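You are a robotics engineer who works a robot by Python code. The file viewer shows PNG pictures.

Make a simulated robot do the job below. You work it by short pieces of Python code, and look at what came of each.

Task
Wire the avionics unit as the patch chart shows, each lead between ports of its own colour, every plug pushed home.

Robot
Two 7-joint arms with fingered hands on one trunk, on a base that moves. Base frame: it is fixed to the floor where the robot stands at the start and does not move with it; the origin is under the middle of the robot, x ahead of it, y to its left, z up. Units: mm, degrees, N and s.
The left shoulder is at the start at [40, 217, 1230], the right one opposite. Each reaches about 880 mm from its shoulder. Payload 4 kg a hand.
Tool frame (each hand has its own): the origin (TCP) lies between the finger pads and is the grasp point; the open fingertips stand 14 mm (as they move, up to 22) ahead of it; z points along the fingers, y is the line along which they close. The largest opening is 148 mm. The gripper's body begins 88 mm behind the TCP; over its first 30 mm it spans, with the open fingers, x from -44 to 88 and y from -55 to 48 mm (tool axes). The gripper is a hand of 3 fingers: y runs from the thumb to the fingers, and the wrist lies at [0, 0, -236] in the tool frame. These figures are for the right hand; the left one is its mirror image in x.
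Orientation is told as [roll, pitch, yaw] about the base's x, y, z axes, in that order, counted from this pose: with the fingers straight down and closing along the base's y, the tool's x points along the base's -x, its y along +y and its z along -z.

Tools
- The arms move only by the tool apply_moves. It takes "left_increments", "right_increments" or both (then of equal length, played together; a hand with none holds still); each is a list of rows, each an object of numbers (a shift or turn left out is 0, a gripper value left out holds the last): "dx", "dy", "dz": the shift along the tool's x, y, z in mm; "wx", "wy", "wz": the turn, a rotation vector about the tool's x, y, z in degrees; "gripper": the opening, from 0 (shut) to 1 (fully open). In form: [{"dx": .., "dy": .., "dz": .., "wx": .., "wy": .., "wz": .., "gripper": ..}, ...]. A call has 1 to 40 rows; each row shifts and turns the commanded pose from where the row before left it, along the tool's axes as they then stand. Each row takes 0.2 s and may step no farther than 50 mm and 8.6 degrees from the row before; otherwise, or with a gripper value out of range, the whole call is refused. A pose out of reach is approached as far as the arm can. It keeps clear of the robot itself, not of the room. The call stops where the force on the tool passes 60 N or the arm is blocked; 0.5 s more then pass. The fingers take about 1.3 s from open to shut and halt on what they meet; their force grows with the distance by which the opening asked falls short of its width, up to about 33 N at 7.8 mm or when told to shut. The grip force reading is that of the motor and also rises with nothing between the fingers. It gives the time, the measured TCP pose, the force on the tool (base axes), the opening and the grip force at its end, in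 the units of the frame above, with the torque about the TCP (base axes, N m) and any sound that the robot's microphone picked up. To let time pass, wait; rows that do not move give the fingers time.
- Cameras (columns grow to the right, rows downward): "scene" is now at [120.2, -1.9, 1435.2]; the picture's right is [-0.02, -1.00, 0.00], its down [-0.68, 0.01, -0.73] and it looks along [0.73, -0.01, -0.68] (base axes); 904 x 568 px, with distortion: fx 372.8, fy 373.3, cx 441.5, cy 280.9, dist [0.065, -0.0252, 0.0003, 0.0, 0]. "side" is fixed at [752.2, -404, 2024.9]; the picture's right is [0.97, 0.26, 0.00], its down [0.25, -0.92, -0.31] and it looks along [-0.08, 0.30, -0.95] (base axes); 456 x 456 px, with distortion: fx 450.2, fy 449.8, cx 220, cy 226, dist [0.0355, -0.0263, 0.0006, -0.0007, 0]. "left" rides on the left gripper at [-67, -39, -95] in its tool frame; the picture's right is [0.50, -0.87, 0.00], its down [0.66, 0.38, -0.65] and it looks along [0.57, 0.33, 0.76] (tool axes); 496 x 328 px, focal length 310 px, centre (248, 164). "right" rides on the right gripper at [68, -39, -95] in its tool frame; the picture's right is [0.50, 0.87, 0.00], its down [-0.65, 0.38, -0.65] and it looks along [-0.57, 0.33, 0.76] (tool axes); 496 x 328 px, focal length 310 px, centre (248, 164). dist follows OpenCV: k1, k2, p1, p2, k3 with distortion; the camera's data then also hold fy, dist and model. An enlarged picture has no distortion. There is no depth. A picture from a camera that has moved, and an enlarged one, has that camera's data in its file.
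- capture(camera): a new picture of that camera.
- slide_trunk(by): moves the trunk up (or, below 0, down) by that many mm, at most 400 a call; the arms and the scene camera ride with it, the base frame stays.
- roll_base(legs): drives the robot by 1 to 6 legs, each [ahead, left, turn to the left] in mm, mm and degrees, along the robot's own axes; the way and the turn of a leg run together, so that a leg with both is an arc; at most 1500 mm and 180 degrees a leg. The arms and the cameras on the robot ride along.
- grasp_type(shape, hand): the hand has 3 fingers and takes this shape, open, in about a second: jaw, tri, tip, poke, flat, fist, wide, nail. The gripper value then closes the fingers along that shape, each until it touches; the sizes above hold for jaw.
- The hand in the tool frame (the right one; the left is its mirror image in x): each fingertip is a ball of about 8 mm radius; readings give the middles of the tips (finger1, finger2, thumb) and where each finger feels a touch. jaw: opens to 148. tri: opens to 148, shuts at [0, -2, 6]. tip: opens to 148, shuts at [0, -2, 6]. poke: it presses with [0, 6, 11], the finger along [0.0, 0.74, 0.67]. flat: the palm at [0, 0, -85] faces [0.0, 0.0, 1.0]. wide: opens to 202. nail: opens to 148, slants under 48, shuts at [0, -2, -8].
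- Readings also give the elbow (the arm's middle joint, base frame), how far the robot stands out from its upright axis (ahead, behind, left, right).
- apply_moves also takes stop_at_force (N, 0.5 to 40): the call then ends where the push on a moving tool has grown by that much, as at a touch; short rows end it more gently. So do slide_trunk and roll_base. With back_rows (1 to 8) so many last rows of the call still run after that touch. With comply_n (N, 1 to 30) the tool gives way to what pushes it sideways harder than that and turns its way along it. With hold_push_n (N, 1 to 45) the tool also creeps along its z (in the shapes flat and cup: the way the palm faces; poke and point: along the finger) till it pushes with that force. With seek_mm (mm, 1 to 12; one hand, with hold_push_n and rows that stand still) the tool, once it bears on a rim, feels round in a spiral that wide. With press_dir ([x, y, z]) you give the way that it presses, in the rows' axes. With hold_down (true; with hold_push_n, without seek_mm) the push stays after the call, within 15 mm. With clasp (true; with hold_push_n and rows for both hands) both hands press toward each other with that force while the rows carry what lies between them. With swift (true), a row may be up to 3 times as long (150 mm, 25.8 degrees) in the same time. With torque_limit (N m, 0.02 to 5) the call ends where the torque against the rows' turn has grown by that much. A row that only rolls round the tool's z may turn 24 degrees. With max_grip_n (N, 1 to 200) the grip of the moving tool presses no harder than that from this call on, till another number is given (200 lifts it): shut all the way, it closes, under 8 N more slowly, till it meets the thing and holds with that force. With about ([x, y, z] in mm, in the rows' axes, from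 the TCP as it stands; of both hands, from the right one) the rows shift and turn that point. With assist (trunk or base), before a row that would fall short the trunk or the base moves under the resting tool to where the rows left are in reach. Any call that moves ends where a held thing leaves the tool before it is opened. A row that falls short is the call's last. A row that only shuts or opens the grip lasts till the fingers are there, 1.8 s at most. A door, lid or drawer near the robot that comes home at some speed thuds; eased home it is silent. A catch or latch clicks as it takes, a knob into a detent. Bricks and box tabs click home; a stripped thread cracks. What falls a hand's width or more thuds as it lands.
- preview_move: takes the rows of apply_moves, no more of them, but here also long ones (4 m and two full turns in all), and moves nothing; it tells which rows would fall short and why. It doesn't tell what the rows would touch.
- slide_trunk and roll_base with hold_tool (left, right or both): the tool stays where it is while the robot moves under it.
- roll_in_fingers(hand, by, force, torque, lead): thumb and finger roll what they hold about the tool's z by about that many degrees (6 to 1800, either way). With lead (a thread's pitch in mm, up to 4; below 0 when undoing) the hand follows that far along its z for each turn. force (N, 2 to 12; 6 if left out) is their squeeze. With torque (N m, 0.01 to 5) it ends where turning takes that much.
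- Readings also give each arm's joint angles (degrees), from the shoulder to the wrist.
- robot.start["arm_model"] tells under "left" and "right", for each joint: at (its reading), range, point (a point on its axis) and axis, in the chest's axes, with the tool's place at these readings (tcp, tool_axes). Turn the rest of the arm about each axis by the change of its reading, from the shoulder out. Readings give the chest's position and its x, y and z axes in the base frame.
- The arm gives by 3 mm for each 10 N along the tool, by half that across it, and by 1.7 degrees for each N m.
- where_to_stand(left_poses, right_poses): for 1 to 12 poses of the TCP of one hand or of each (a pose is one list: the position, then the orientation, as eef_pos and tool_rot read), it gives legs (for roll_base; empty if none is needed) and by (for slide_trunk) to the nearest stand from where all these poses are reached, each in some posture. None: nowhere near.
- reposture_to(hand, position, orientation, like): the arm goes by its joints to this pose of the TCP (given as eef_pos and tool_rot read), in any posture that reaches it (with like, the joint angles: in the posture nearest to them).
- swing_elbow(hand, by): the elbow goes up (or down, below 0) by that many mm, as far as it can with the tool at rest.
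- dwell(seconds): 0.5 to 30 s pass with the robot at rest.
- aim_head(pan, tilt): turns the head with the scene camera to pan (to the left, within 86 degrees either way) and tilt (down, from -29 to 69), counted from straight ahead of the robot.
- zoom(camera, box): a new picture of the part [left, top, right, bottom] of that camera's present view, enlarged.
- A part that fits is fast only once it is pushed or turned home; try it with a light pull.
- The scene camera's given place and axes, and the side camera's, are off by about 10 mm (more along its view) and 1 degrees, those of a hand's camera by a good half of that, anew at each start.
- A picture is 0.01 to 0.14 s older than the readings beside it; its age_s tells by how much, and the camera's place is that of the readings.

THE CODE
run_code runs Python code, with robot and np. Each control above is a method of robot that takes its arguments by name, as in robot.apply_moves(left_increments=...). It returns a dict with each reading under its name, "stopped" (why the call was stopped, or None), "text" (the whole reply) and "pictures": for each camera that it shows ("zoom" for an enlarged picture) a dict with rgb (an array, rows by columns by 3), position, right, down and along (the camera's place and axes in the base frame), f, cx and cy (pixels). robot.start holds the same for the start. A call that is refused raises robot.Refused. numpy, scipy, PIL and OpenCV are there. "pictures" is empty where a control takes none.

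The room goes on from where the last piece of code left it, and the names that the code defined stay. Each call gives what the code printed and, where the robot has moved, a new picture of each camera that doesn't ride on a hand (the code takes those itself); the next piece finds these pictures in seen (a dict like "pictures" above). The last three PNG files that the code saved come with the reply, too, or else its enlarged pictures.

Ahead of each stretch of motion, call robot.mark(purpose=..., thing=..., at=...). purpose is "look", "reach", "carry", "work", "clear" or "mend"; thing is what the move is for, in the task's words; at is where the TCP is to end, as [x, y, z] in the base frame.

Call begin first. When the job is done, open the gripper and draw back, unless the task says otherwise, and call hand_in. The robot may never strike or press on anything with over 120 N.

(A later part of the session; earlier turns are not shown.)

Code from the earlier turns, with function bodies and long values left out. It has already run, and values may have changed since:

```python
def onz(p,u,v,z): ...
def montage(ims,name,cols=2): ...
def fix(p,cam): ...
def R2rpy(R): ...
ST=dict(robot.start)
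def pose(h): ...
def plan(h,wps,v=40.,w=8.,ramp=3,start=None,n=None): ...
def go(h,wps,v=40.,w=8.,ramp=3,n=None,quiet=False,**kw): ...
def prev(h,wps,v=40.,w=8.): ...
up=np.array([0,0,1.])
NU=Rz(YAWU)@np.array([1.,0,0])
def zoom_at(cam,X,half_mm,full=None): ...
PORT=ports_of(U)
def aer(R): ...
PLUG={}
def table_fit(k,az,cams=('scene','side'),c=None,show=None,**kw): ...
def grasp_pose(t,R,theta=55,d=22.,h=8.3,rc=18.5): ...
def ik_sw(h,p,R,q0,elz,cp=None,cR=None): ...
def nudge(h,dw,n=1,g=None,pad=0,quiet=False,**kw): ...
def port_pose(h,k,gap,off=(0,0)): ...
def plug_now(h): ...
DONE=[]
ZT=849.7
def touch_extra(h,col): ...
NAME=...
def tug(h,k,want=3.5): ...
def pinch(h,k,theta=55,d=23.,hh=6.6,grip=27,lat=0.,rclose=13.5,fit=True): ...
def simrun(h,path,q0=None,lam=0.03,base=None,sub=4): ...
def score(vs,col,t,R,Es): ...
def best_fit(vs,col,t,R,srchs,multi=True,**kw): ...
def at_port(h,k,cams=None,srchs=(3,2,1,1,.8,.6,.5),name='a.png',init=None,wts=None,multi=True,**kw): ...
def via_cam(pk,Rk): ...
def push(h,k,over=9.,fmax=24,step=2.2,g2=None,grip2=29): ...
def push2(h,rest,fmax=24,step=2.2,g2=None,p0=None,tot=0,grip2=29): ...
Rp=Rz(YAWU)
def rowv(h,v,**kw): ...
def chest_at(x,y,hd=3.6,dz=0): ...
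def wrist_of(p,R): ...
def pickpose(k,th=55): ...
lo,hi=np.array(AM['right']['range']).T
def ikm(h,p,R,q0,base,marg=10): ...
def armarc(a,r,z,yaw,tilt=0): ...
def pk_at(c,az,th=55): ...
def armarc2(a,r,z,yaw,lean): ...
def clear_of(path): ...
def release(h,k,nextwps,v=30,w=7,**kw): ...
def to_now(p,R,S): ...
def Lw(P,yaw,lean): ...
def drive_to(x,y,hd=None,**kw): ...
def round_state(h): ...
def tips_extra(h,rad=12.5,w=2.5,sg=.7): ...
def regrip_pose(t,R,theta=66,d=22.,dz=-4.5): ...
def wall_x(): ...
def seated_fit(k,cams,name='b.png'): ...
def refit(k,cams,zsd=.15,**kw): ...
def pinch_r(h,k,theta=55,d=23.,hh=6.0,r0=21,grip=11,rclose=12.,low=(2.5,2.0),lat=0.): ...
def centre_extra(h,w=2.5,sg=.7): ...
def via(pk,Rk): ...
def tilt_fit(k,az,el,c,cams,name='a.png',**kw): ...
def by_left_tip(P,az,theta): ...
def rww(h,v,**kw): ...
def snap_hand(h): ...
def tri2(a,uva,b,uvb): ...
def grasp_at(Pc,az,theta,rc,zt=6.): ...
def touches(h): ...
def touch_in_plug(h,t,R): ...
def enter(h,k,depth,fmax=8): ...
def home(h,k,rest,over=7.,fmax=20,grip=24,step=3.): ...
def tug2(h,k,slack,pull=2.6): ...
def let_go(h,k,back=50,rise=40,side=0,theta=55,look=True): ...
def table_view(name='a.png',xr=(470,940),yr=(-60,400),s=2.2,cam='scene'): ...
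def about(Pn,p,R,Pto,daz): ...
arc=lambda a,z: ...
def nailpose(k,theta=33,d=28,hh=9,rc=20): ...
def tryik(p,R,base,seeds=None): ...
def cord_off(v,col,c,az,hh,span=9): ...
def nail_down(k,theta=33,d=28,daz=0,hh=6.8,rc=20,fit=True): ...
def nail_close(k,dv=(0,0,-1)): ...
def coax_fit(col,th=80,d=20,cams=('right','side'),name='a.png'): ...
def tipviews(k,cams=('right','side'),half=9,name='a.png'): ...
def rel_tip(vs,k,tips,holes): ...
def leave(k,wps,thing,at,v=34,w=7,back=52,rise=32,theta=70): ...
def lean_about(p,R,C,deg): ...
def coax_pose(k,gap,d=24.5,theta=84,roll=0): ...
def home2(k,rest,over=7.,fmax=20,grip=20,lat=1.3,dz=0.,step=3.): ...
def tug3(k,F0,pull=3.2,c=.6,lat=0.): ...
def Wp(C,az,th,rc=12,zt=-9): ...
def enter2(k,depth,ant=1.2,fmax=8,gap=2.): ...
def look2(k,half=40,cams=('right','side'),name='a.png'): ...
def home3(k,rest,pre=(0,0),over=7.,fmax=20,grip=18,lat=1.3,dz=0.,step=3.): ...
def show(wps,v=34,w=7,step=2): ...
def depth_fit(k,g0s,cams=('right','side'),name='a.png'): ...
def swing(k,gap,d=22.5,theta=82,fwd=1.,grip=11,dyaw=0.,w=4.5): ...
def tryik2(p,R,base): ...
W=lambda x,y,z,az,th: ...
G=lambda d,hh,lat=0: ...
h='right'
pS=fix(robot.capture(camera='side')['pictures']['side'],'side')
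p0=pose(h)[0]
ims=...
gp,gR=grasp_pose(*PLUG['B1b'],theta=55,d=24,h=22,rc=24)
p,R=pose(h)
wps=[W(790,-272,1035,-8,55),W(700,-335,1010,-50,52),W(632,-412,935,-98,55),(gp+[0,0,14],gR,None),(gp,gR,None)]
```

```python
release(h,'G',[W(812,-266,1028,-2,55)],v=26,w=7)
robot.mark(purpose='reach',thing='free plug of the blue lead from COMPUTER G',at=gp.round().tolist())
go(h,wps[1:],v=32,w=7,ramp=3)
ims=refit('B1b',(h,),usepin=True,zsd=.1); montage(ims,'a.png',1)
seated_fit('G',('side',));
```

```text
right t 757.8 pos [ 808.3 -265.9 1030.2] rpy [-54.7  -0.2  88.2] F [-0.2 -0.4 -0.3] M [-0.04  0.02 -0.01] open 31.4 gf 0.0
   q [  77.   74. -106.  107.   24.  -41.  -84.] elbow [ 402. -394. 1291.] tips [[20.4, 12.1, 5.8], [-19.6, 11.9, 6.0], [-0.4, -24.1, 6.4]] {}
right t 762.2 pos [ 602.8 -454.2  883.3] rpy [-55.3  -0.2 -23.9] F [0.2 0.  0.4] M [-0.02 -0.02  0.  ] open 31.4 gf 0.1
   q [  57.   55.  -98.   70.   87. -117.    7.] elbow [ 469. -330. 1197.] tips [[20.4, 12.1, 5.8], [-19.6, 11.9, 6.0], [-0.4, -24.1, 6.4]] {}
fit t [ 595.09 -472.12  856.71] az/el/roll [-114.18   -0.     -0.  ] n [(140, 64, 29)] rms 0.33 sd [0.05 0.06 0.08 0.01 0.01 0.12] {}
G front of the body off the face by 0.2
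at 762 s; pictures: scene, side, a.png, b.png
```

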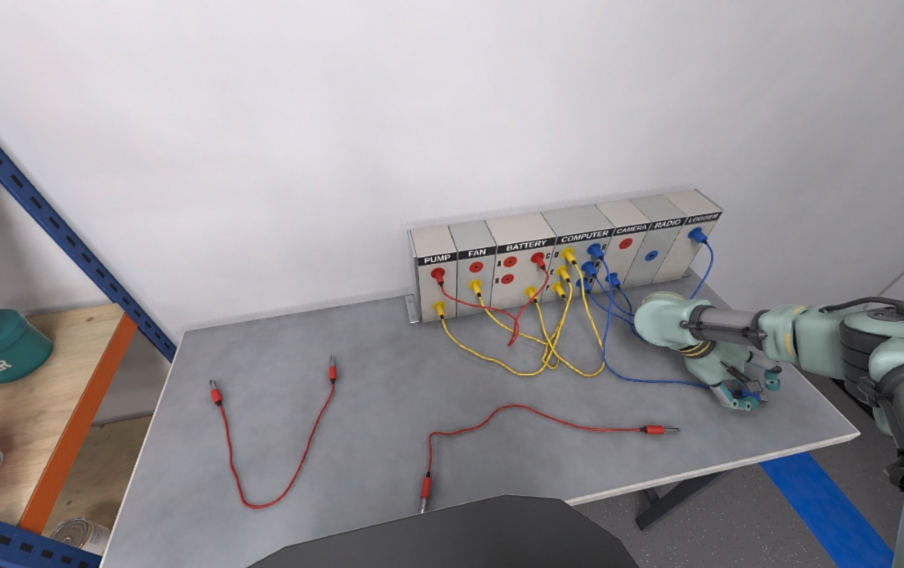

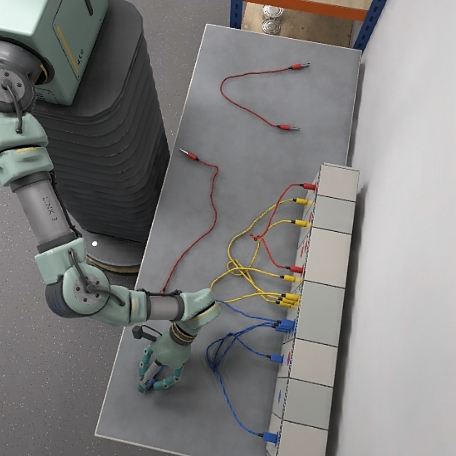

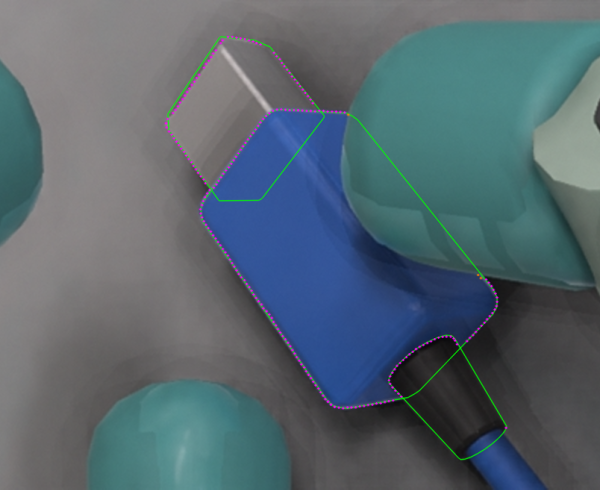

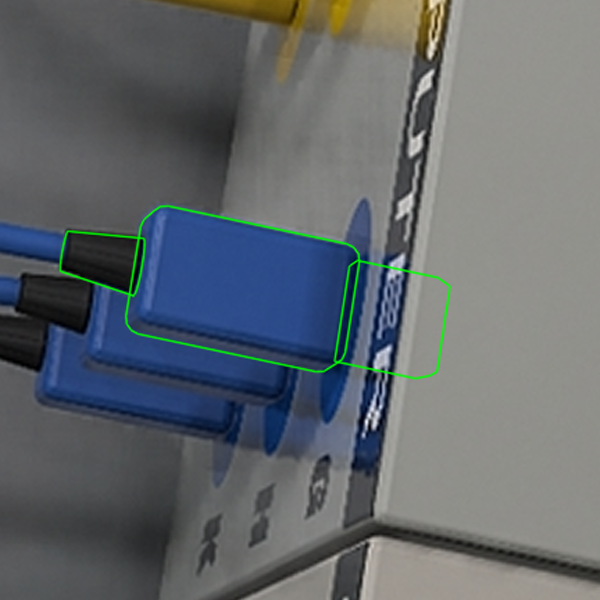

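```python
robot.mark(purpose='reach',thing='free plug of the blue lead from COMPUTER G',at=grasp_pose(*PLUG['B1b'],theta=55,d=22.5,h=6.6,rc=24)[0].round().tolist())
out=pinch(h,'B1b',theta=55,d=22.5,rclose=13.5,grip=27)
pk,Rk=port_pose(h,'RAD',14); print(pk.round(1),R2rpy(Rk).round(1))
```

```text
before closing: tips [[-23.7, -20.4, 2.9], [-23.0, 21.7, 1.9], [-2.5, 0.1, 30.7]] F [0.0, -1.2, 1.1] [[23.3, 18.3, 11.2], [-22.7, 17.6, 11.0], None]
err [-0.1 -1.2 -1.8]
right t 764.5 pos [ 603.8 -454.1  868. ] rpy [-54.8   0.  -23.8] F [-0.5 -0.2  0.5] M [ 0.04  0.04 -0.01] open 14.7 gf 16.3
   q [  56.   54.  -98.   67.   85. -114.    4.] elbow [ 474. -323. 1189.] tips [[12.4, 1.5, 5.7], [-12.2, 3.1, 5.8], [-0.2, -7.6, 2.0]] {'right_touch': [[7.9, 2.2, 5.1], [-8.3, 2.5, 5.2], [-0.2, -3.1, 5.4]]}
fit t [ 594.9  -473.46  860.5 ] az/el/roll [-113.8    0.8   -1.1] n [(76, 49, 28)] scores [114, 116, 115, 113, 114]
tips in plug frame [[-17.5, -12.1, 3.0], [-18.3, 12.5, 2.1], [-15.1, 0.3, 12.8]] theta 54.0
[ 851.3 -409.3  958.3] [-54.   -1.1  93.6]
at 765 s; pictures: scene, side, a.png
```

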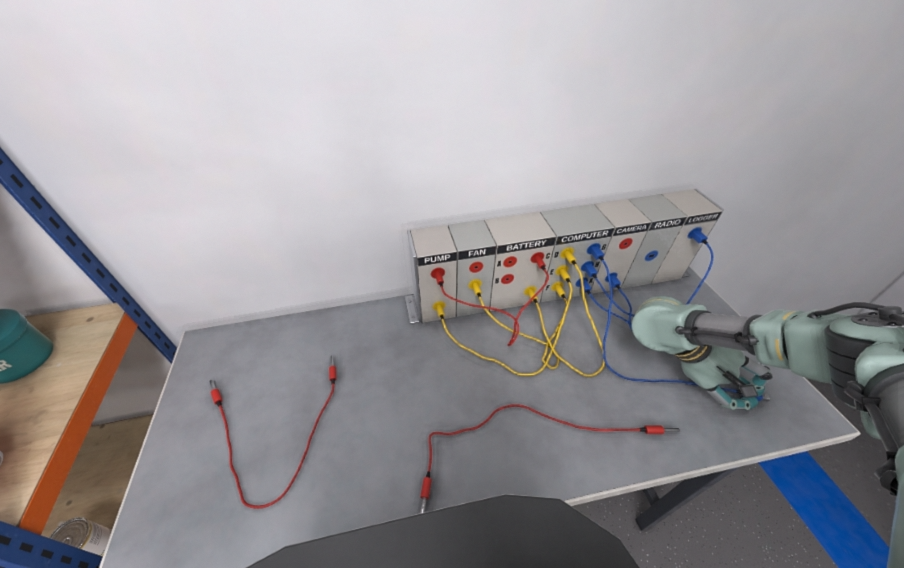

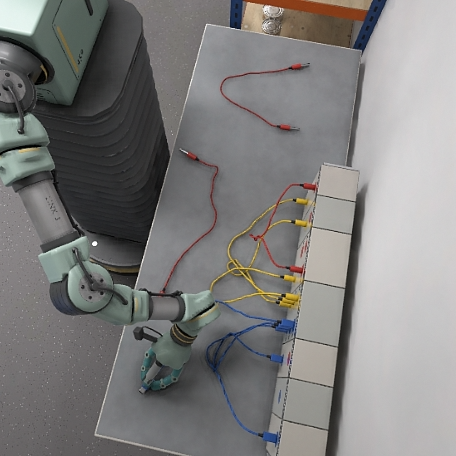

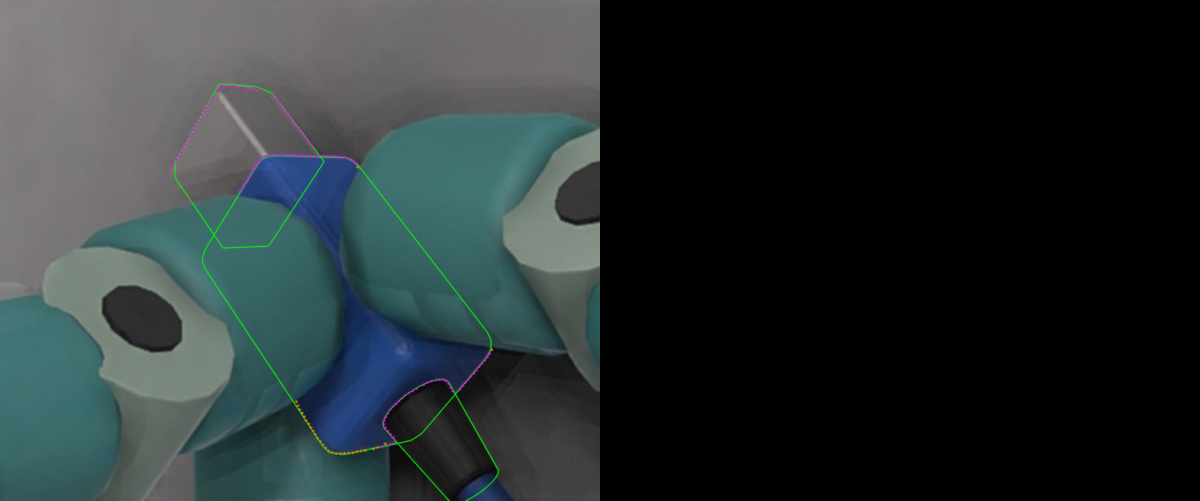

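```python
p,R=pose(h)
wps=[(p+[3,4,22],R,None),W(628,-450,935,-92,54),W(700,-442,978,-50,54),W(780,-420,975,-10,54),(pk-22*NU+3*up,Rk,None),(pk,Rk,None)]
show(wps,v=28,w=7,step=3)
r=prev(h,wps,v=28,w=7)
if 'every row is in reach' in str(r):
    robot.mark(purpose='carry',thing='blue plug to the RADIO port',at=pk.round().tolist())
    go(h,wps,v=28,w=7,ramp=3)
    t,R,vs=at_port(h,'RAD',extra=touch_extra(h,'b'))
```

```text
[  56.   53.  -98.   66.   85. -114.    4.] 0.0 [ 473. -319. 1191.]
[  60.   61.  -98.   83.   81. -119.    3.] 0.0 [ 452. -349. 1224.]
[  62.   68.  -99.   97.   64. -110.  -11.] 0.0 [ 418. -375. 1248.]
[  64.   75. -101.  103.   46.  -93.  -31.] 0.0 [ 387. -393. 1269.]
[  65.   79. -103.  102.   28.  -67.  -50.] 0.0 [ 366. -402. 1281.]
[  66.   80. -104.   94.   13.  -37.  -67.] 0.0 [ 359. -404. 1285.]
[  64.   74. -101.   74.   -4.   -1.  -80.] 0.0 [ 390. -391. 1269.]
[  65.   66. -101.   58.   -8.   11.  -83.] 0.0 [ 434. -367. 1248.]
[  65.   66. -101.   58.   -8.   11.  -83.] 0.0
22 rows: every row is in reach
right fingertips at the last pose, as now bent (base frame): [[856.0, -423.0, 953.0], [854.0, -397.0, 953.0], [859.0, -410.0, 963.0]]
right t 770.2 pos [ 852.6 -410.9  958.8] rpy [-53.8  -1.2  93.3] F [-0.7 -0.6 -0.7] M [-0.01  0.01  0.  ] open 13.4 gf 12.7
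   q [  66.   67. -103.   60.   -4.   10.  -85.] elbow [ 434. -371. 1255.] tips [[12.4, 1.5, 5.7], [-12.1, 1.9, 5.4], [-0.2, -7.5, 0.5]] {'right_touch': [[7.5, 1.2, 5.2], [-7.7, 2.2, 4.7], [0.5, -3.2, 5.3]]}
right [('RAD', 0.93)] [-0.94  0.04 -0.05 -0.   -0.03 -0.01]
side [('RAD', 0.4), ('CAMr', 0.6), ('B', 0.67), ('A', 0.75), ('FANr', 0.47)] [-0.01  0.01 -0.01  0.   -0.    0.01]
fit t [ 873.72 -408.74  950.36] az/el/roll [ 4.7 -1.9  1.1] n [(68, 58, 48), (51, 34, 0)] scores [160, 161, 160, 160, 159]
tips in plug frame [[-17.9, -12.8, 3.3], [-17.8, 11.8, 3.2], [-16.9, -0.2, 13.6]] theta 55.7
RAD tip (gap,left,up) [12.85 -0.45 -0.52] yaw/pitch/roll [ 1.  -1.9  1.1]
at 770 s; pictures: scene, side, a.png
```

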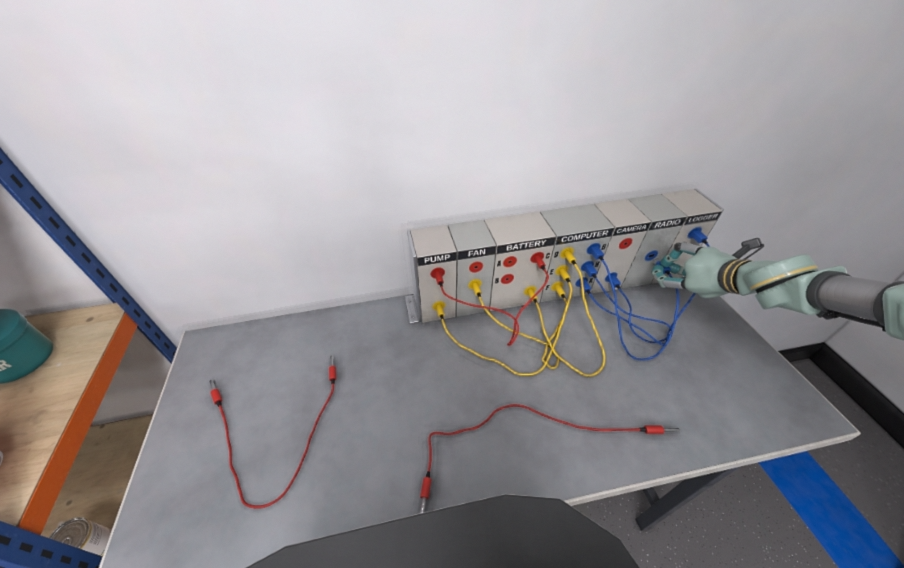

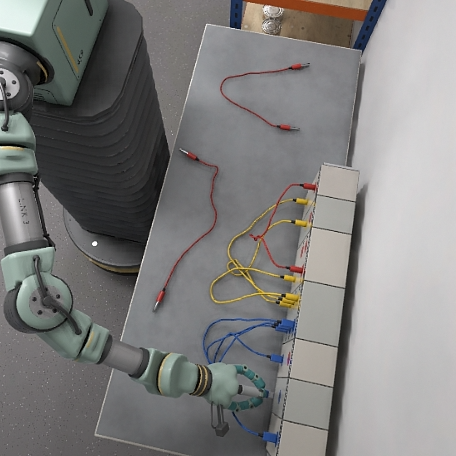

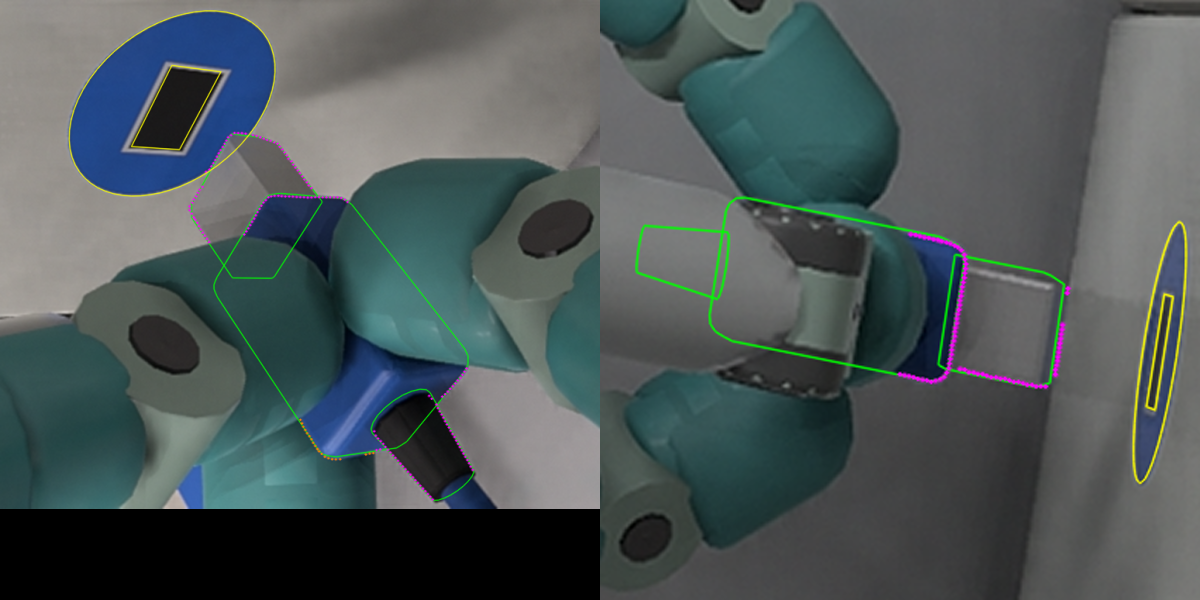

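```python
ok=push(h,'RAD',g2=7.3/148); print(ok)
```

```text
RAD tip (gap,left,up) [12.85 -0.45 -0.52] yaw/pitch/roll [ 1.  -1.9  1.1]
entered: adv [16.6  0.3 -1.2] of 19.8 F [-4.  -1.2  0.6]
STOP: None ['heard: snap']
pushed: adv [28.3  1.7  0. ] of 25.4 F [-12.6   1.5   2.2] tips [[13.3, 2.5, 4.8], [-13.1, 4.0, 5.0], [0.4, -4.7, 1.1]] gf 20.7
True
at 774 s; pictures: scene, side
```

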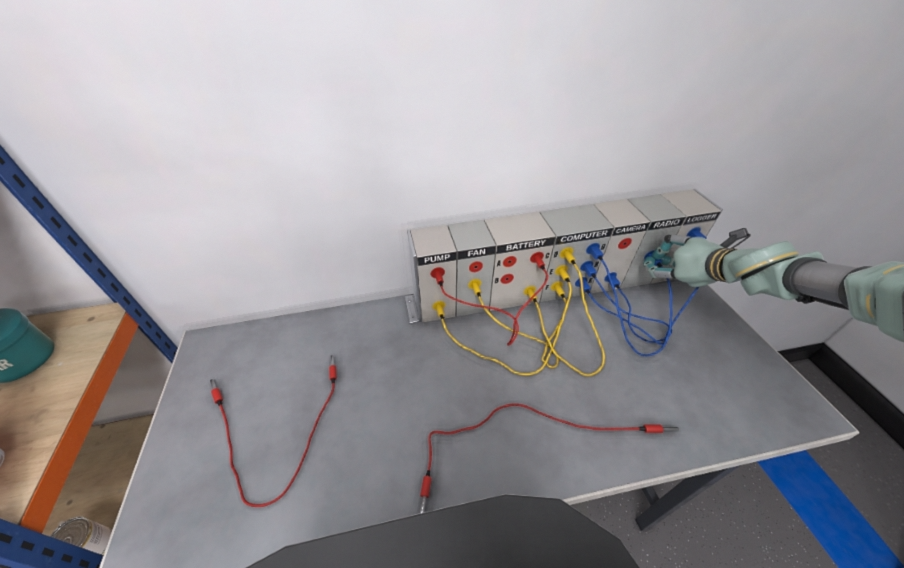

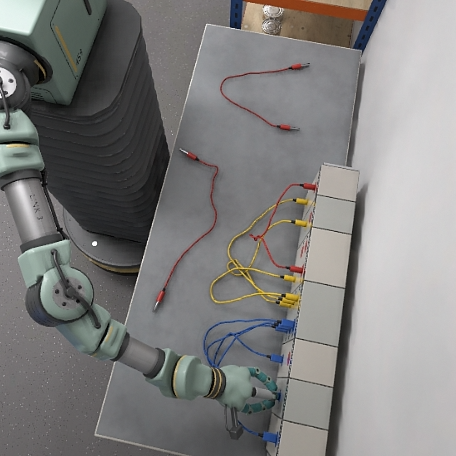

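```python
p0=pose(h)[0]
robot.mark(purpose='work',thing='light pull on the plug in '+NAME['RAD'],at=(p0-3*NU).round().tolist())
nudge(h,-11.0*NU,n=5,pad=3,quiet=True); print((Rp.T@(pose(h)[0]-p0)).round(1),(Rp.T@np.array(ST[h+'_mean force'])).round(1),ST[h+'_fingertips'])
```

```text
[-3.2 -1.1 -0.7] [ 3.6 -1.   1.4] [[13.3, 1.8, 5.1], [-12.9, 2.7, 4.8], [0.4, -6.5, 2.4]]
at 776 s; pictures: scene, side
```

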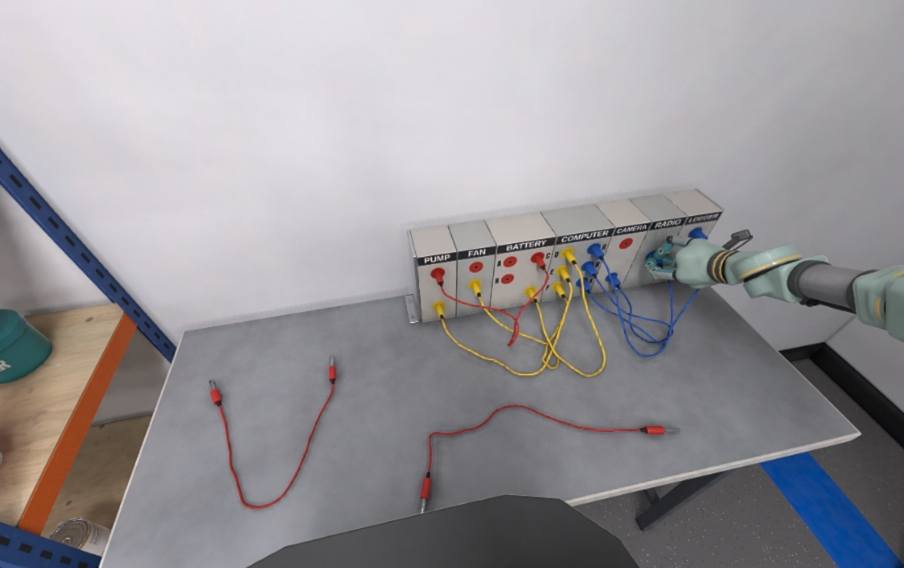

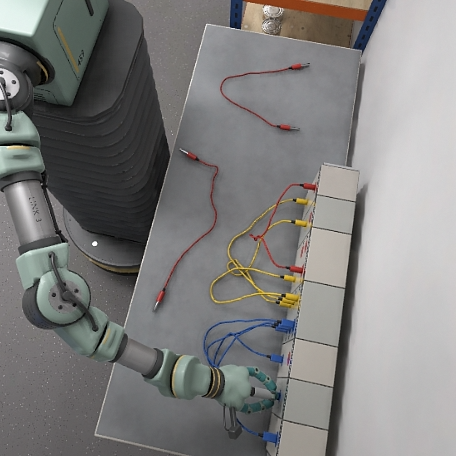

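```python
pS=fix(robot.capture(camera='side')['pictures']['side'],'side')
ims=[]
for k,uv,az in [('R2b',(161,297),-105),('R2a',(192,155),170),('R3a',(284,127),3),('R3b',(295,67),30)]:
    c=onz(pS,*uv,ZT+7); print(k,c.round())
    ims+=table_fit(k,az,('side',),c=c,usepin=True,srchs=(6,5,4,3,2,1,.6,.5),prior=[20,20,.05,.01,.01,30])
montage(ims,'a.png',2)
for k in PLUG:
    if k[0]=='R': print(k,PLUG[k][0].round(),aer(PLUG[k][1]).round())
```

```text
R2b [ 564. -256.  857.]
fit t [ 560.49 -269.01  856.7 ] az/el/roll [-98.09  -0.    -0.  ] n [(102, 63, 13)] rms 0.22 sd [0.14 0.06 0.05 0.01 0.01 0.19] {}
R2a [524. 155. 857.]
fit t [511.74 155.44 856.7 ] az/el/roll [163.65   0.     0.  ] n [(104, 71, 25)] rms 0.28 sd [0.12 0.08 0.05 0.01 0.01 0.25] {}
R3a [757. 315. 857.]
fit t [774.08 316.56 856.7 ] az/el/roll [6.02 0.   0.  ] n [(101, 63, 23)] rms 0.21 sd [0.11 0.09 0.05 0.01 0.01 0.28] {}
R3b [743. 527. 857.]
fit t [758.15 536.35 856.7 ] az/el/roll [28.89  0.    0.  ] n [(97, 75, 23)] rms 0.17 sd [0.13 0.09 0.05 0.01 0.01 0.25] {}
R3b [758. 536. 857.] [29.  0.  0.]
R1a [751. 338. 857.] [80. -0.  0.]
R1b [867. 426. 857.] [ 0. -0.  0.]
R2a [512. 155. 857.] [164.   0.   0.]
R2b [ 560. -269.  857.] [-98.  -0.  -0.]
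R3a [774. 317. 857.] [6. 0. 0.]
at 776 s; pictures: a.png
```

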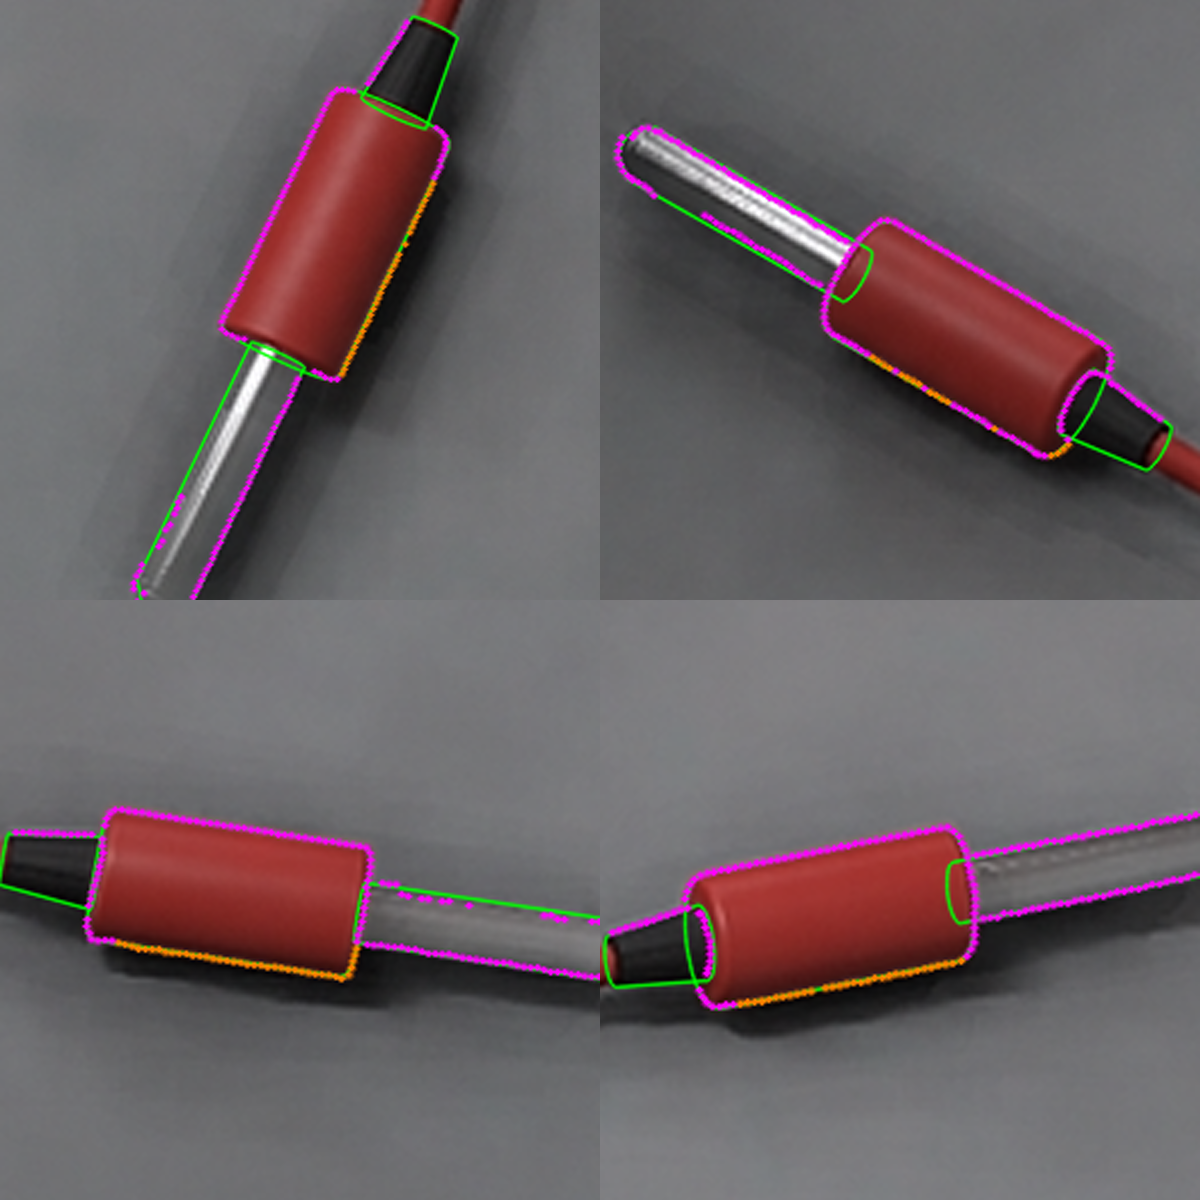

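```python
def allik(p,R,base):
    out={}
    for q5,q6,q7 in [(0,-60,-170),(0,-60,-100),(0,-60,0),(0,-60,100),(150,60,-60),(-150,60,-60),(150,60,60),(-150,60,60),(80,-100,60),(-60,-80,-150),(100,80,-60)]:
      for s in ([60,60,-95,95],[39,71,-70,77],[77,22,-121,78],[30,20,-40,100]):
        q,e,m,el=ikm('right',p,R,np.array(s+[q5,q6,q7],float),base)
        key=(int(np.sign(q[5])),int(np.sign(q[6])) if q[5]<0 else int(np.sign(q[4])))
        if e<1 and (key not in out or out[key][0]<m): out[key]=(round(m),q.round(0).astype(int).tolist(),el.round().tolist())
    return out
for stand in [(210.9,162.3),(228,-50)]:
    base=chest_at(*stand,2.8,92); print('stand',stand)
    for (x,y,az) in [(540,147,164),(600,0,110),(600,0,130),(600,0,150)]:
        p_,R_=grasp_at([x,y,ZT+7],az,33,20,-8); print((x,y,az),allik(p_,R_,base))
```

```text
stand (210.9, 162.3)
(540, 147, 164) {(1, -1): (44, [55, 21, -89, 90, -119, 97, -125], [553.0, -137.0, 1123.0]), (-1, 1): (44, [55, 21, -90, 90, 120, -95, 113], [555.0, -137.0, 1126.0])}
(600, 0, 110) {(1, -1): (46, [61, 50, -101, 98, -93, 53, -87], [495.0, -299.0, 1198.0]), (-1, 1): (46, [55, 51, -92, 98, 112, -59, 123], [481.0, -301.0, 1179.0]), (1, 1): (4, [12, 12, 1, 98, 160, 157, -160], [369.0, -118.0, 983.0])}
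(600, 0, 130) {(1, -1): (53, [58, 45, -93, 91, -98, 73, -112], [508.0, -275.0, 1179.0]), (-1, 1): (48, [31, 38, -48, 91, 116, -109, 124], [445.0, -246.0, 1079.0])}
(600, 0, 150) {(1, -1): (39, [65, 39, -102, 85, -97, 81, -133], [543.0, -241.0, 1194.0]), (-1, 1): (42, [39, 35, -57, 85, 122, -118, 112], [481.0, -227.0, 1094.0])}
stand (228, -50)
(540, 147, 164) {(1, -1): (11, [55, -12, -90, 57, -118, 95, -123], [561.0, -140.0, 1125.0]), (-1, 1): (11, [55, -12, -90, 57, 119, -95, 114], [561.0, -140.0, 1125.0]), (1, 1): (0, [31, -23, -40, 58, 162, 139, -163], [462.0, -91.0, 1057.0])}
(600, 0, 110) {(1, -1): (46, [57, 24, -95, 97, -118, 57, -54], [572.0, -367.0, 1134.0]), (-1, 1): (19, [74, 18, -122, 97, 97, -31, 153], [620.0, -335.0, 1215.0]), (1, 1): (11, [12, -12, -11, 97, 149, 144, -141], [377.0, -175.0, 983.0])}
(600, 0, 130) {(1, -1): (42, [55, 19, -88, 87, -113, 74, -88], [573.0, -340.0, 1123.0]), (-1, 1): (41, [60, 19, -96, 87, 111, -67, 131], [587.0, -338.0, 1144.0]), (1, 1): (11, [20, -7, -20, 87, 153, 151, -156], [424.0, -199.0, 995.0])}
(600, 0, 150) {(1, -1): (36, [59, 13, -92, 78, -108, 85, -113], [591.0, -301.0, 1138.0]), (-1, 1): (36, [58, 13, -91, 78, 120, -86, 116], [589.0, -301.0, 1135.0]), (1, 1): (3, [28, -3, -32, 78, 161, 153, -168], [471.0, -213.0, 1017.0])}
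at 776 s; pictures: none, as the robot has not moved
```

```python
C0=np.array([800,-25,930.])
za=fix(zoom_at('scene',C0,135),'scene'); zb=fix(zoom_at('side',C0,135),'side')
montage([np.asarray(za['rgb']),np.asarray(zb['rgb'])],'a.png',2); print(za['rgb'].shape,zb['rgb'].shape)
```

```text
(571, 904, 3) (456, 456, 3)
at 776 s; pictures: a.png
```

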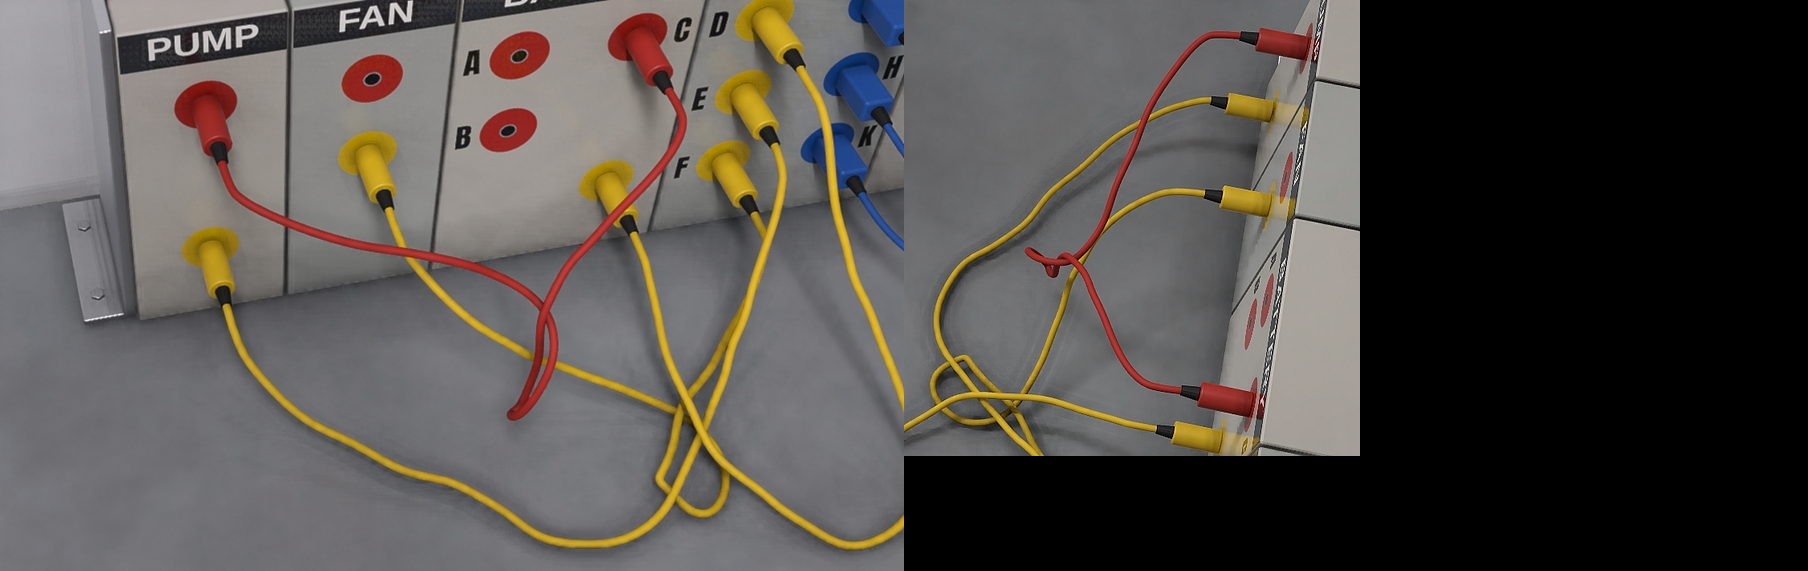

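```python
def dens(P,n=25):
    P=np.array(P,float); return np.vstack([np.linspace(P[i],P[i+1],n) for i in range(len(P)-1)])
sideL=dens([(1238,36),(1208,37),(1180,60),(1150,100),(1128,160),(1112,210),(1095,240),(1070,258)])-[904,0]
sideR=dens([(1182,391),(1148,385),(1125,360),(1105,320),(1090,280),(1072,257),(1050,262)])-[904,0]
for nm,pts,cur in [('PUMP side',[(222,172),(235,197),(280,220),(340,242),(420,255),(480,270),(530,292)],sideL),('C side',[(672,95),(684,122),(670,165),(640,198),(600,238),(565,272),(547,310)],sideR)]:
    print(nm)
    for uv in pts:
        r=[tri2(za,uv,zb,c) for c in cur]; i=int(np.argmin([x[1] for x in r])); print(uv,r[i][0].round(),round(r[i][1],1))
print({k:PORT[k].round(1).tolist() for k in ['A','B','FANr','CAMr','C']})
```

```text
PUMP side
(222, 172) [828.  81. 997.] 0.0
(235, 197) [813.  77. 995.] 0.0
(280, 220) [800.  59. 991.] 0.0
(340, 242) [789.  34. 984.] 0.5
(420, 255) [786.  -2. 972.] 0.4
(480, 270) [784. -30. 959.] 0.1
(530, 292) [775. -52. 951.] 0.0
C side
(672, 95) [ 840. -132. 1000.] 0.2
(684, 122) [ 801. -120. 1022.] 0.0
(670, 165) [ 758.  -94. 1044.] 0.0
(640, 198) [ 760.  -86. 1022.] 0.1
(600, 238) [794. -89. 959.] 0.1
(565, 272) [784. -71. 950.] 0.0
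(547, 310) [843. -93. 847.] 0.0
{'A': [877.5, -69.9, 1000.5], 'B': [877.5, -69.9, 950.4], 'FANr': [872.9, 2.7, 1000.5], 'CAMr': [893.9, -326.6, 1000.5], 'C': [881.3, -129.3, 1000.5]}
at 776 s; pictures: none, as the robot has not moved
```

```python
k='R2a'; gp,gR=nailpose(k,d=27); hov=gp+[0,0,34]; print(gp.round(1))
p,R=pose(h)
w1=[(p-22*NU+6*up,R,None),W(800,-405,1000,3,60),W(745,-370,1045,10,66)]
w2=[W(700,-220,1070,42,66),W(655,-40,1055,90,58),W(590,95,985,138,42),(hov+[6,-3,20],gR,None),(hov,gR,None)]
path=plan(h,w1+w2,40,7.5); Q,Er,El=simrun(h,path)
for q,e,el in list(zip(Q,Er,El))[::2]: print(q.round(),round(e,1),el.round())
print(Q[-1].round())
# carry back
B=PORT['B']; Cg=B-(29.2+8+20)*NU
w3=[(gp+[0,0,25],gR,None),Wp([590,110,945],138,38),Wp([665,30,1010],88,48),Wp([740,-45,1030],35,56),Wp(Cg+[-12,0,50],5,58),Wp(Cg,3.6,58)]
path2=plan(h,w3,34,7.8,start=(gp,gR)); Q2,Er2,El2=simrun(h,path2,q0=Q[-1]); print(len(path2))
for q,e,el in list(zip(Q2,Er2,El2))[::2]: print(q.round(),round(e,1),el.round())
print(Q2[-1].round())
```

```text
[525.4 151.4 857.4]
[  67.   63. -104.   54.   -5.   12.  -84.] 0.0 [ 451. -359. 1247.]
[ 56.  75. -88.  74.  -3.   1. -88.] 0.0 [ 381. -395. 1260.]
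[ -9.  82. -17.  92. -11.   0. -89.] 0.0 [ 299. -414. 1263.]
[-38.  79.  14. 101. -17.  10. -96.] 0.0 [ 263. -416. 1259.]
[ -37.   83.   11.  104.  -20.   20. -100.] 0.0 [ 280. -418. 1277.]
[ -5.  84. -19. 106. -36.  30. -94.] 0.0 [ 304. -416. 1277.]
[ 16.  77. -31. 105. -60.  47. -85.] 0.0 [ 331. -405. 1239.]
[ 29.  69. -39. 103. -74.  65. -87.] 0.0 [ 372. -384. 1207.]
[ 39.  61. -46. 101. -81.  78. -94.] 0.0 [ 417. -356. 1185.]
[  47.   53.  -54.   99.  -89.   88. -101.] 0.0 [ 462. -322. 1175.]
[  53.   45.  -63.   97.  -97.   96. -107.] 0.0 [ 504. -283. 1172.]
[  58.   37.  -71.   96. -104.  100. -112.] 0.0 [ 538. -240. 1171.]
[  60.   30.  -79.   97. -110.  101. -117.] 0.0 [ 561. -198. 1169.]
[  60.   23.  -87.   96. -116.  101. -121.] 0.0 [ 571. -154. 1156.]
[  57.   21.  -88.   95. -118.   98. -121.] 0.0 [ 564. -146. 1139.]
[  57.   21.  -88.   95. -118.   98. -121.]
26
[  55.   20.  -89.   91. -119.   96. -123.] 0.0 [ 557. -141. 1128.]
[  58.   24.  -85.   96. -116.   99. -118.] 0.0 [ 561. -163. 1144.]
[  56.   31.  -77.   96. -112.   97. -111.] 0.0 [ 546. -203. 1148.]
[  53.   37.  -69.   98. -108.   93. -102.] 0.0 [ 524. -240. 1149.]
[  48.   43.  -60.  101. -105.   87.  -92.] 0.0 [ 495. -274. 1148.]
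[  42.   48.  -52.  105. -104.   79.  -79.] 0.0 [ 465. -302. 1146.]
[  37.   52.  -46.  109. -107.   70.  -63.] 0.0 [ 438. -322. 1147.]
[  31.   55.  -40.  114. -114.   61.  -44.] 0.0 [ 412. -336. 1145.]
[  24.   55.  -34.  118. -129.   56.  -23.] 0.0 [ 390. -341. 1136.]
[  19.   52.  -28.  121. -148.   57.   -4.] 0.0 [ 378. -328. 1111.]
[  18.   44.  -25.  120. -164.   66.    8.] 35.2 [ 382. -296. 1078.]
[  28.   46.  -41.  118. -164.   75.   31.] 169.3 [ 419. -292. 1095.]
[  42.   49.  -67.  112. -164.   70.   54.] 207.0 [ 455. -303. 1137.]
[  51.   50.  -80.  112. -164.   70.   64.]
at 776 s; pictures: none, as the robot has not moved
```

```python
for th1,th2,th3 in [(58,70,68),(62,74,70),(55,66,66)]:
    w3=[(gp+[0,0,25],gR,None),Wp([575,125,935],142,44),Wp([630,70,1000],108,th1),Wp([690,0,1035],70,th2),Wp([755,-50,1030],30,th3),Wp(Cg+[-10,0,48],6,60),Wp(Cg,3.6,58)]
    path2=plan(h,w3,34,7.8,start=(gp,gR)); Q2,Er2,El2=simrun(h,path2,q0=Q[-1]); print((th1,th2,th3),len(path2),Er2.max().round(1))
    for q,e,el in list(zip(Q2,Er2,El2))[::3]: print(q.round(),round(e,1),el.round())
    print(Q2[-1].round())
```

```text
(58, 70, 68) 27 206.5
[  55.   20.  -89.   91. -119.   96. -123.] 0.0 [ 557. -141. 1127.]
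[  56.   26.  -81.   93. -112.   98. -118.] 0.0 [ 552. -177. 1139.]
[  51.   35.  -68.   92. -101.   95. -111.] 0.0 [ 523. -227. 1135.]
[ 42.  44. -54.  97. -93.  84. -99.] 0.0 [ 475. -280. 1130.]
[ 30.  50. -40. 102. -85.  68. -86.] 0.0 [ 418. -317. 1124.]
[ 17.  54. -29. 108. -84.  45. -69.] 0.0 [ 368. -337. 1117.]
[  10.   52.  -25.  116. -125.   32.  -20.] 0.0 [ 345. -333. 1103.]
[   9.   36.  -14.  118. -164.   57.   -1.] 20.9 [ 349. -261. 1036.]
[  24.   41.  -37.  113. -164.   71.   29.] 183.9 [ 411. -269. 1069.]
[  38.   48.  -62.  111. -164.   69.   51.]
(62, 74, 70) 27 205.6
[  55.   20.  -89.   91. -119.   96. -123.] 0.0 [ 557. -141. 1128.]
[  56.   26.  -81.   93. -112.   98. -118.] 0.0 [ 552. -178. 1139.]
[  50.   35.  -68.   91. -100.   95. -112.] 0.0 [ 521. -227. 1133.]
[  41.   43.  -54.   94.  -89.   85. -103.] 0.0 [ 472. -277. 1124.]
[ 28.  50. -39. 100. -80.  68. -92.] 0.0 [ 414. -314. 1117.]
[ 15.  52. -27. 106. -78.  45. -76.] 0.0 [ 362. -332. 1108.]
[  10.   53.  -26.  115. -121.   25.  -21.] 0.0 [ 341. -336. 1105.]
[   8.   35.  -13.  118. -164.   55.   -2.] 17.6 [ 345. -256. 1032.]
[  24.   40.  -36.  114. -164.   71.   28.] 183.1 [ 409. -266. 1065.]
[  37.   47.  -61.  111. -164.   69.   50.]
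(55, 66, 66) 27 207.6
[  55.   20.  -89.   91. -119.   96. -123.] 0.0 [ 557. -141. 1127.]
[  56.   26.  -81.   93. -112.   98. -118.] 0.0 [ 553. -177. 1139.]
[  51.   35.  -69.   93. -102.   95. -110.] 0.0 [ 524. -227. 1136.]
[ 43.  44. -55.  99. -95.  84. -95.] 0.0 [ 477. -281. 1134.]
[ 31.  51. -41. 104. -89.  68. -82.] 0.0 [ 423. -319. 1130.]
[ 20.  55. -31. 110. -91.  47. -62.] 0.0 [ 376. -340. 1126.]
[  12.   52.  -25.  117. -128.   37.  -19.] 0.0 [ 351. -333. 1105.]
[  10.   37.  -16.  119. -164.   58.   -0.] 23.9 [ 354. -267. 1042.]
[  25.   42.  -39.  113. -164.   71.   31.] 184.8 [ 413. -272. 1073.]
[  39.   48.  -64.  111. -164.   69.   53.]
at 776 s; pictures: none, as the robot has not moved
```

```python
def marg(Q): return np.minimum(Q-lo,hi-Q).min()
for elz in (1180,1220,1260):
    out=ik_sw(h,gp,gR,Q[-1],elz); q0=out[0] if isinstance(out,tuple) else out; print('elbow',elz,np.round(q0))
    for th1,th2,th3 in [(52,60,60),(58,70,68),(64,78,74)]:
        w3=[(gp+[0,0,25],gR,None),Wp([575,125,935],142,44),Wp([630,70,1000],108,th1),Wp([690,0,1035],70,th2),Wp([755,-50,1030],30,th3),Wp(Cg+[-10,0,48],6,60),Wp(Cg,3.6,58)]
        path2=plan(h,w3,34,7.8,start=(gp,gR)); Q2,Er2,El2=simrun(h,path2,q0=np.array(q0))
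        print('  ',(th1,th2,th3),'err',Er2.max().round(1),'marg',marg(Q2).round(),'max dq',np.abs(np.diff(Q2,axis=0)).max().round(),'min|q6|',np.abs(Q2[:,5]).min().round(),Q2[-1].round(),El2[-1].round())
```

```text
elbow 1180 [  67.   18. -108.   90.  -99.   77. -118.]
   (52, 60, 60) err 222.6 marg 0.0 max dq 36.0 min|q6| 15.0 [  55.   50.  -86.  112. -164.   71.   67.] [ 481. -307. 1176.]
   (58, 70, 68) err 0.0 marg 25.0 max dq 15.0 min|q6| 1.0 [  64.   49. -102.  104.   13.  -64.  -63.] [ 508. -299. 1206.]
   (64, 78, 74) err 0.0 marg 27.0 max dq 12.0 min|q6| 3.0 [ 38.  47. -64. 104.  17. -63. -91.] [ 452. -294. 1123.]
elbow 1220 [  75.   15. -122.   90.  -84.   64. -118.]
   (52, 60, 60) err 0.0 marg 5.0 max dq 17.0 min|q6| 7.0 [  84.   41. -134.  104.   11.  -66.  -37.] [ 559. -265. 1277.]
   (58, 70, 68) err 0.0 marg 25.0 max dq 12.0 min|q6| 0.0 [ 50.  49. -82. 104.  15. -63. -77.] [ 478. -302. 1163.]
   (64, 78, 74) err 0.0 marg 25.0 max dq 12.0 min|q6| 3.0 [  27.   41.  -46.  104.   19.  -63. -106.] [ 424. -272. 1080.]
elbow 1260 [  83.    9. -136.   90.  -65.   51. -122.]
   (52, 60, 60) err 0.0 marg 11.0 max dq 11.0 min|q6| 5.0 [  72.   47. -114.  104.   12.  -65.  -54.] [ 526. -291. 1233.]
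   (58, 70, 68) err 0.0 marg 11.0 max dq 11.0 min|q6| 0.0 [ 37.  46. -62. 104.  17. -63. -92.] [ 449. -292. 1119.]
   (64, 78, 74) err 0.0 marg 11.0 max dq 16.0 min|q6| 3.0 [  19.   33.  -30.  104.   22.  -64. -123.] [ 398. -233. 1037.]
at 776 s; pictures: none, as the robot has not moved
```

```python
p,R=pose(h)
w3=[(gp+[0,0,25],gR,None),Wp([575,125,935],142,44),Wp([630,70,1000],108,58),Wp([690,0,1035],70,71),Wp([755,-50,1030],30,69),Wp(Cg+[-10,0,48],6,60),Wp(Cg,3.6,58)]
for a0,l0,a1,l1,a2,l2,a3,l3 in [(10,66,42,66,90,58,138,42),(10,72,42,78,90,72,138,52),(6,75,30,84,85,80,138,58),(3,62,15,70,70,76,135,55),(3,62,10,80,60,86,135,62)]:
    w1=[(p-22*NU+6*up,R,None),W(800,-405,1000,3,58),W(750,-365,1055,a0,l0)]
    w2=[W(705,-220,1085,a1,l1),W(660,-40,1070,a2,l2),W(590,95,990,a3,l3),(hov+[6,-3,20],gR,None),(hov,gR,None),(gp,gR,None)]
    path=plan(h,w1+w2,40,7.5); Q,Er,El=simrun(h,path)
    Q2,Er2,El2=simrun(h,plan(h,w3,34,7.8,start=(gp,gR)),q0=Q[-1])
    print((a0,l0,a1,l1,a2,l2,a3,l3),len(path),'err',Er.max().round(1),'marg',marg(Q).round(),'max dq',np.abs(np.diff(Q,axis=0)).max().round(),Q[-1].round(),El[-1].round(),'| carry err',Er2.max().round(1),marg(Q2).round(),np.abs(np.diff(Q2,axis=0)).max().round(),Q2[-1].round(),El2[-1].round())
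```

```text
(10, 66, 42, 66, 90, 58, 138, 42) 30 err 0.0 marg 27.0 max dq 49.0 [  54.   20.  -88.   90. -120.   97. -124.] [ 554. -139. 1121.] | carry err 205.3 0.0 20.0 [  37.   47.  -61.  111. -164.   69.   50.] [ 445. -296. 1119.]
(10, 72, 42, 78, 90, 72, 138, 52) 31 err 0.0 marg 39.0 max dq 57.0 [  54.   20.  -87.   90. -121.   98. -125.] [ 552. -139. 1119.] | carry err 204.8 0.0 18.0 [  37.   47.  -60.  111. -164.   69.   50.] [ 443. -295. 1117.]
(6, 75, 30, 84, 85, 80, 138, 58) 33 err 0.0 marg 35.0 max dq 52.0 [  52.   20.  -85.   90. -123.  100. -126.] [ 547. -139. 1111.] | carry err 203.0 0.0 16.0 [  35.   47.  -58.  111. -164.   69.   48.] [ 440. -292. 1111.]
(3, 62, 15, 70, 70, 76, 135, 55) 35 err 168.4 marg 0.0 max dq 31.0 [  96.   -7. -147.   92. -164.  -39.   42.] [ 619.   25. 1339.] | carry err 210.3 0.0 32.0 [  42.   49.  -68.  111. -164.   69.   55.] [ 455. -301. 1135.]
(3, 62, 10, 80, 60, 86, 135, 62) 36 err 168.4 marg 0.0 max dq 16.0 [  96.   -7. -147.   92. -164.  -39.   42.] [ 619.   25. 1339.] | carry err 210.3 0.0 32.0 [  42.   49.  -68.  111. -164.   69.   55.] [ 455. -301. 1135.]
at 776 s; pictures: none, as the robot has not moved
```

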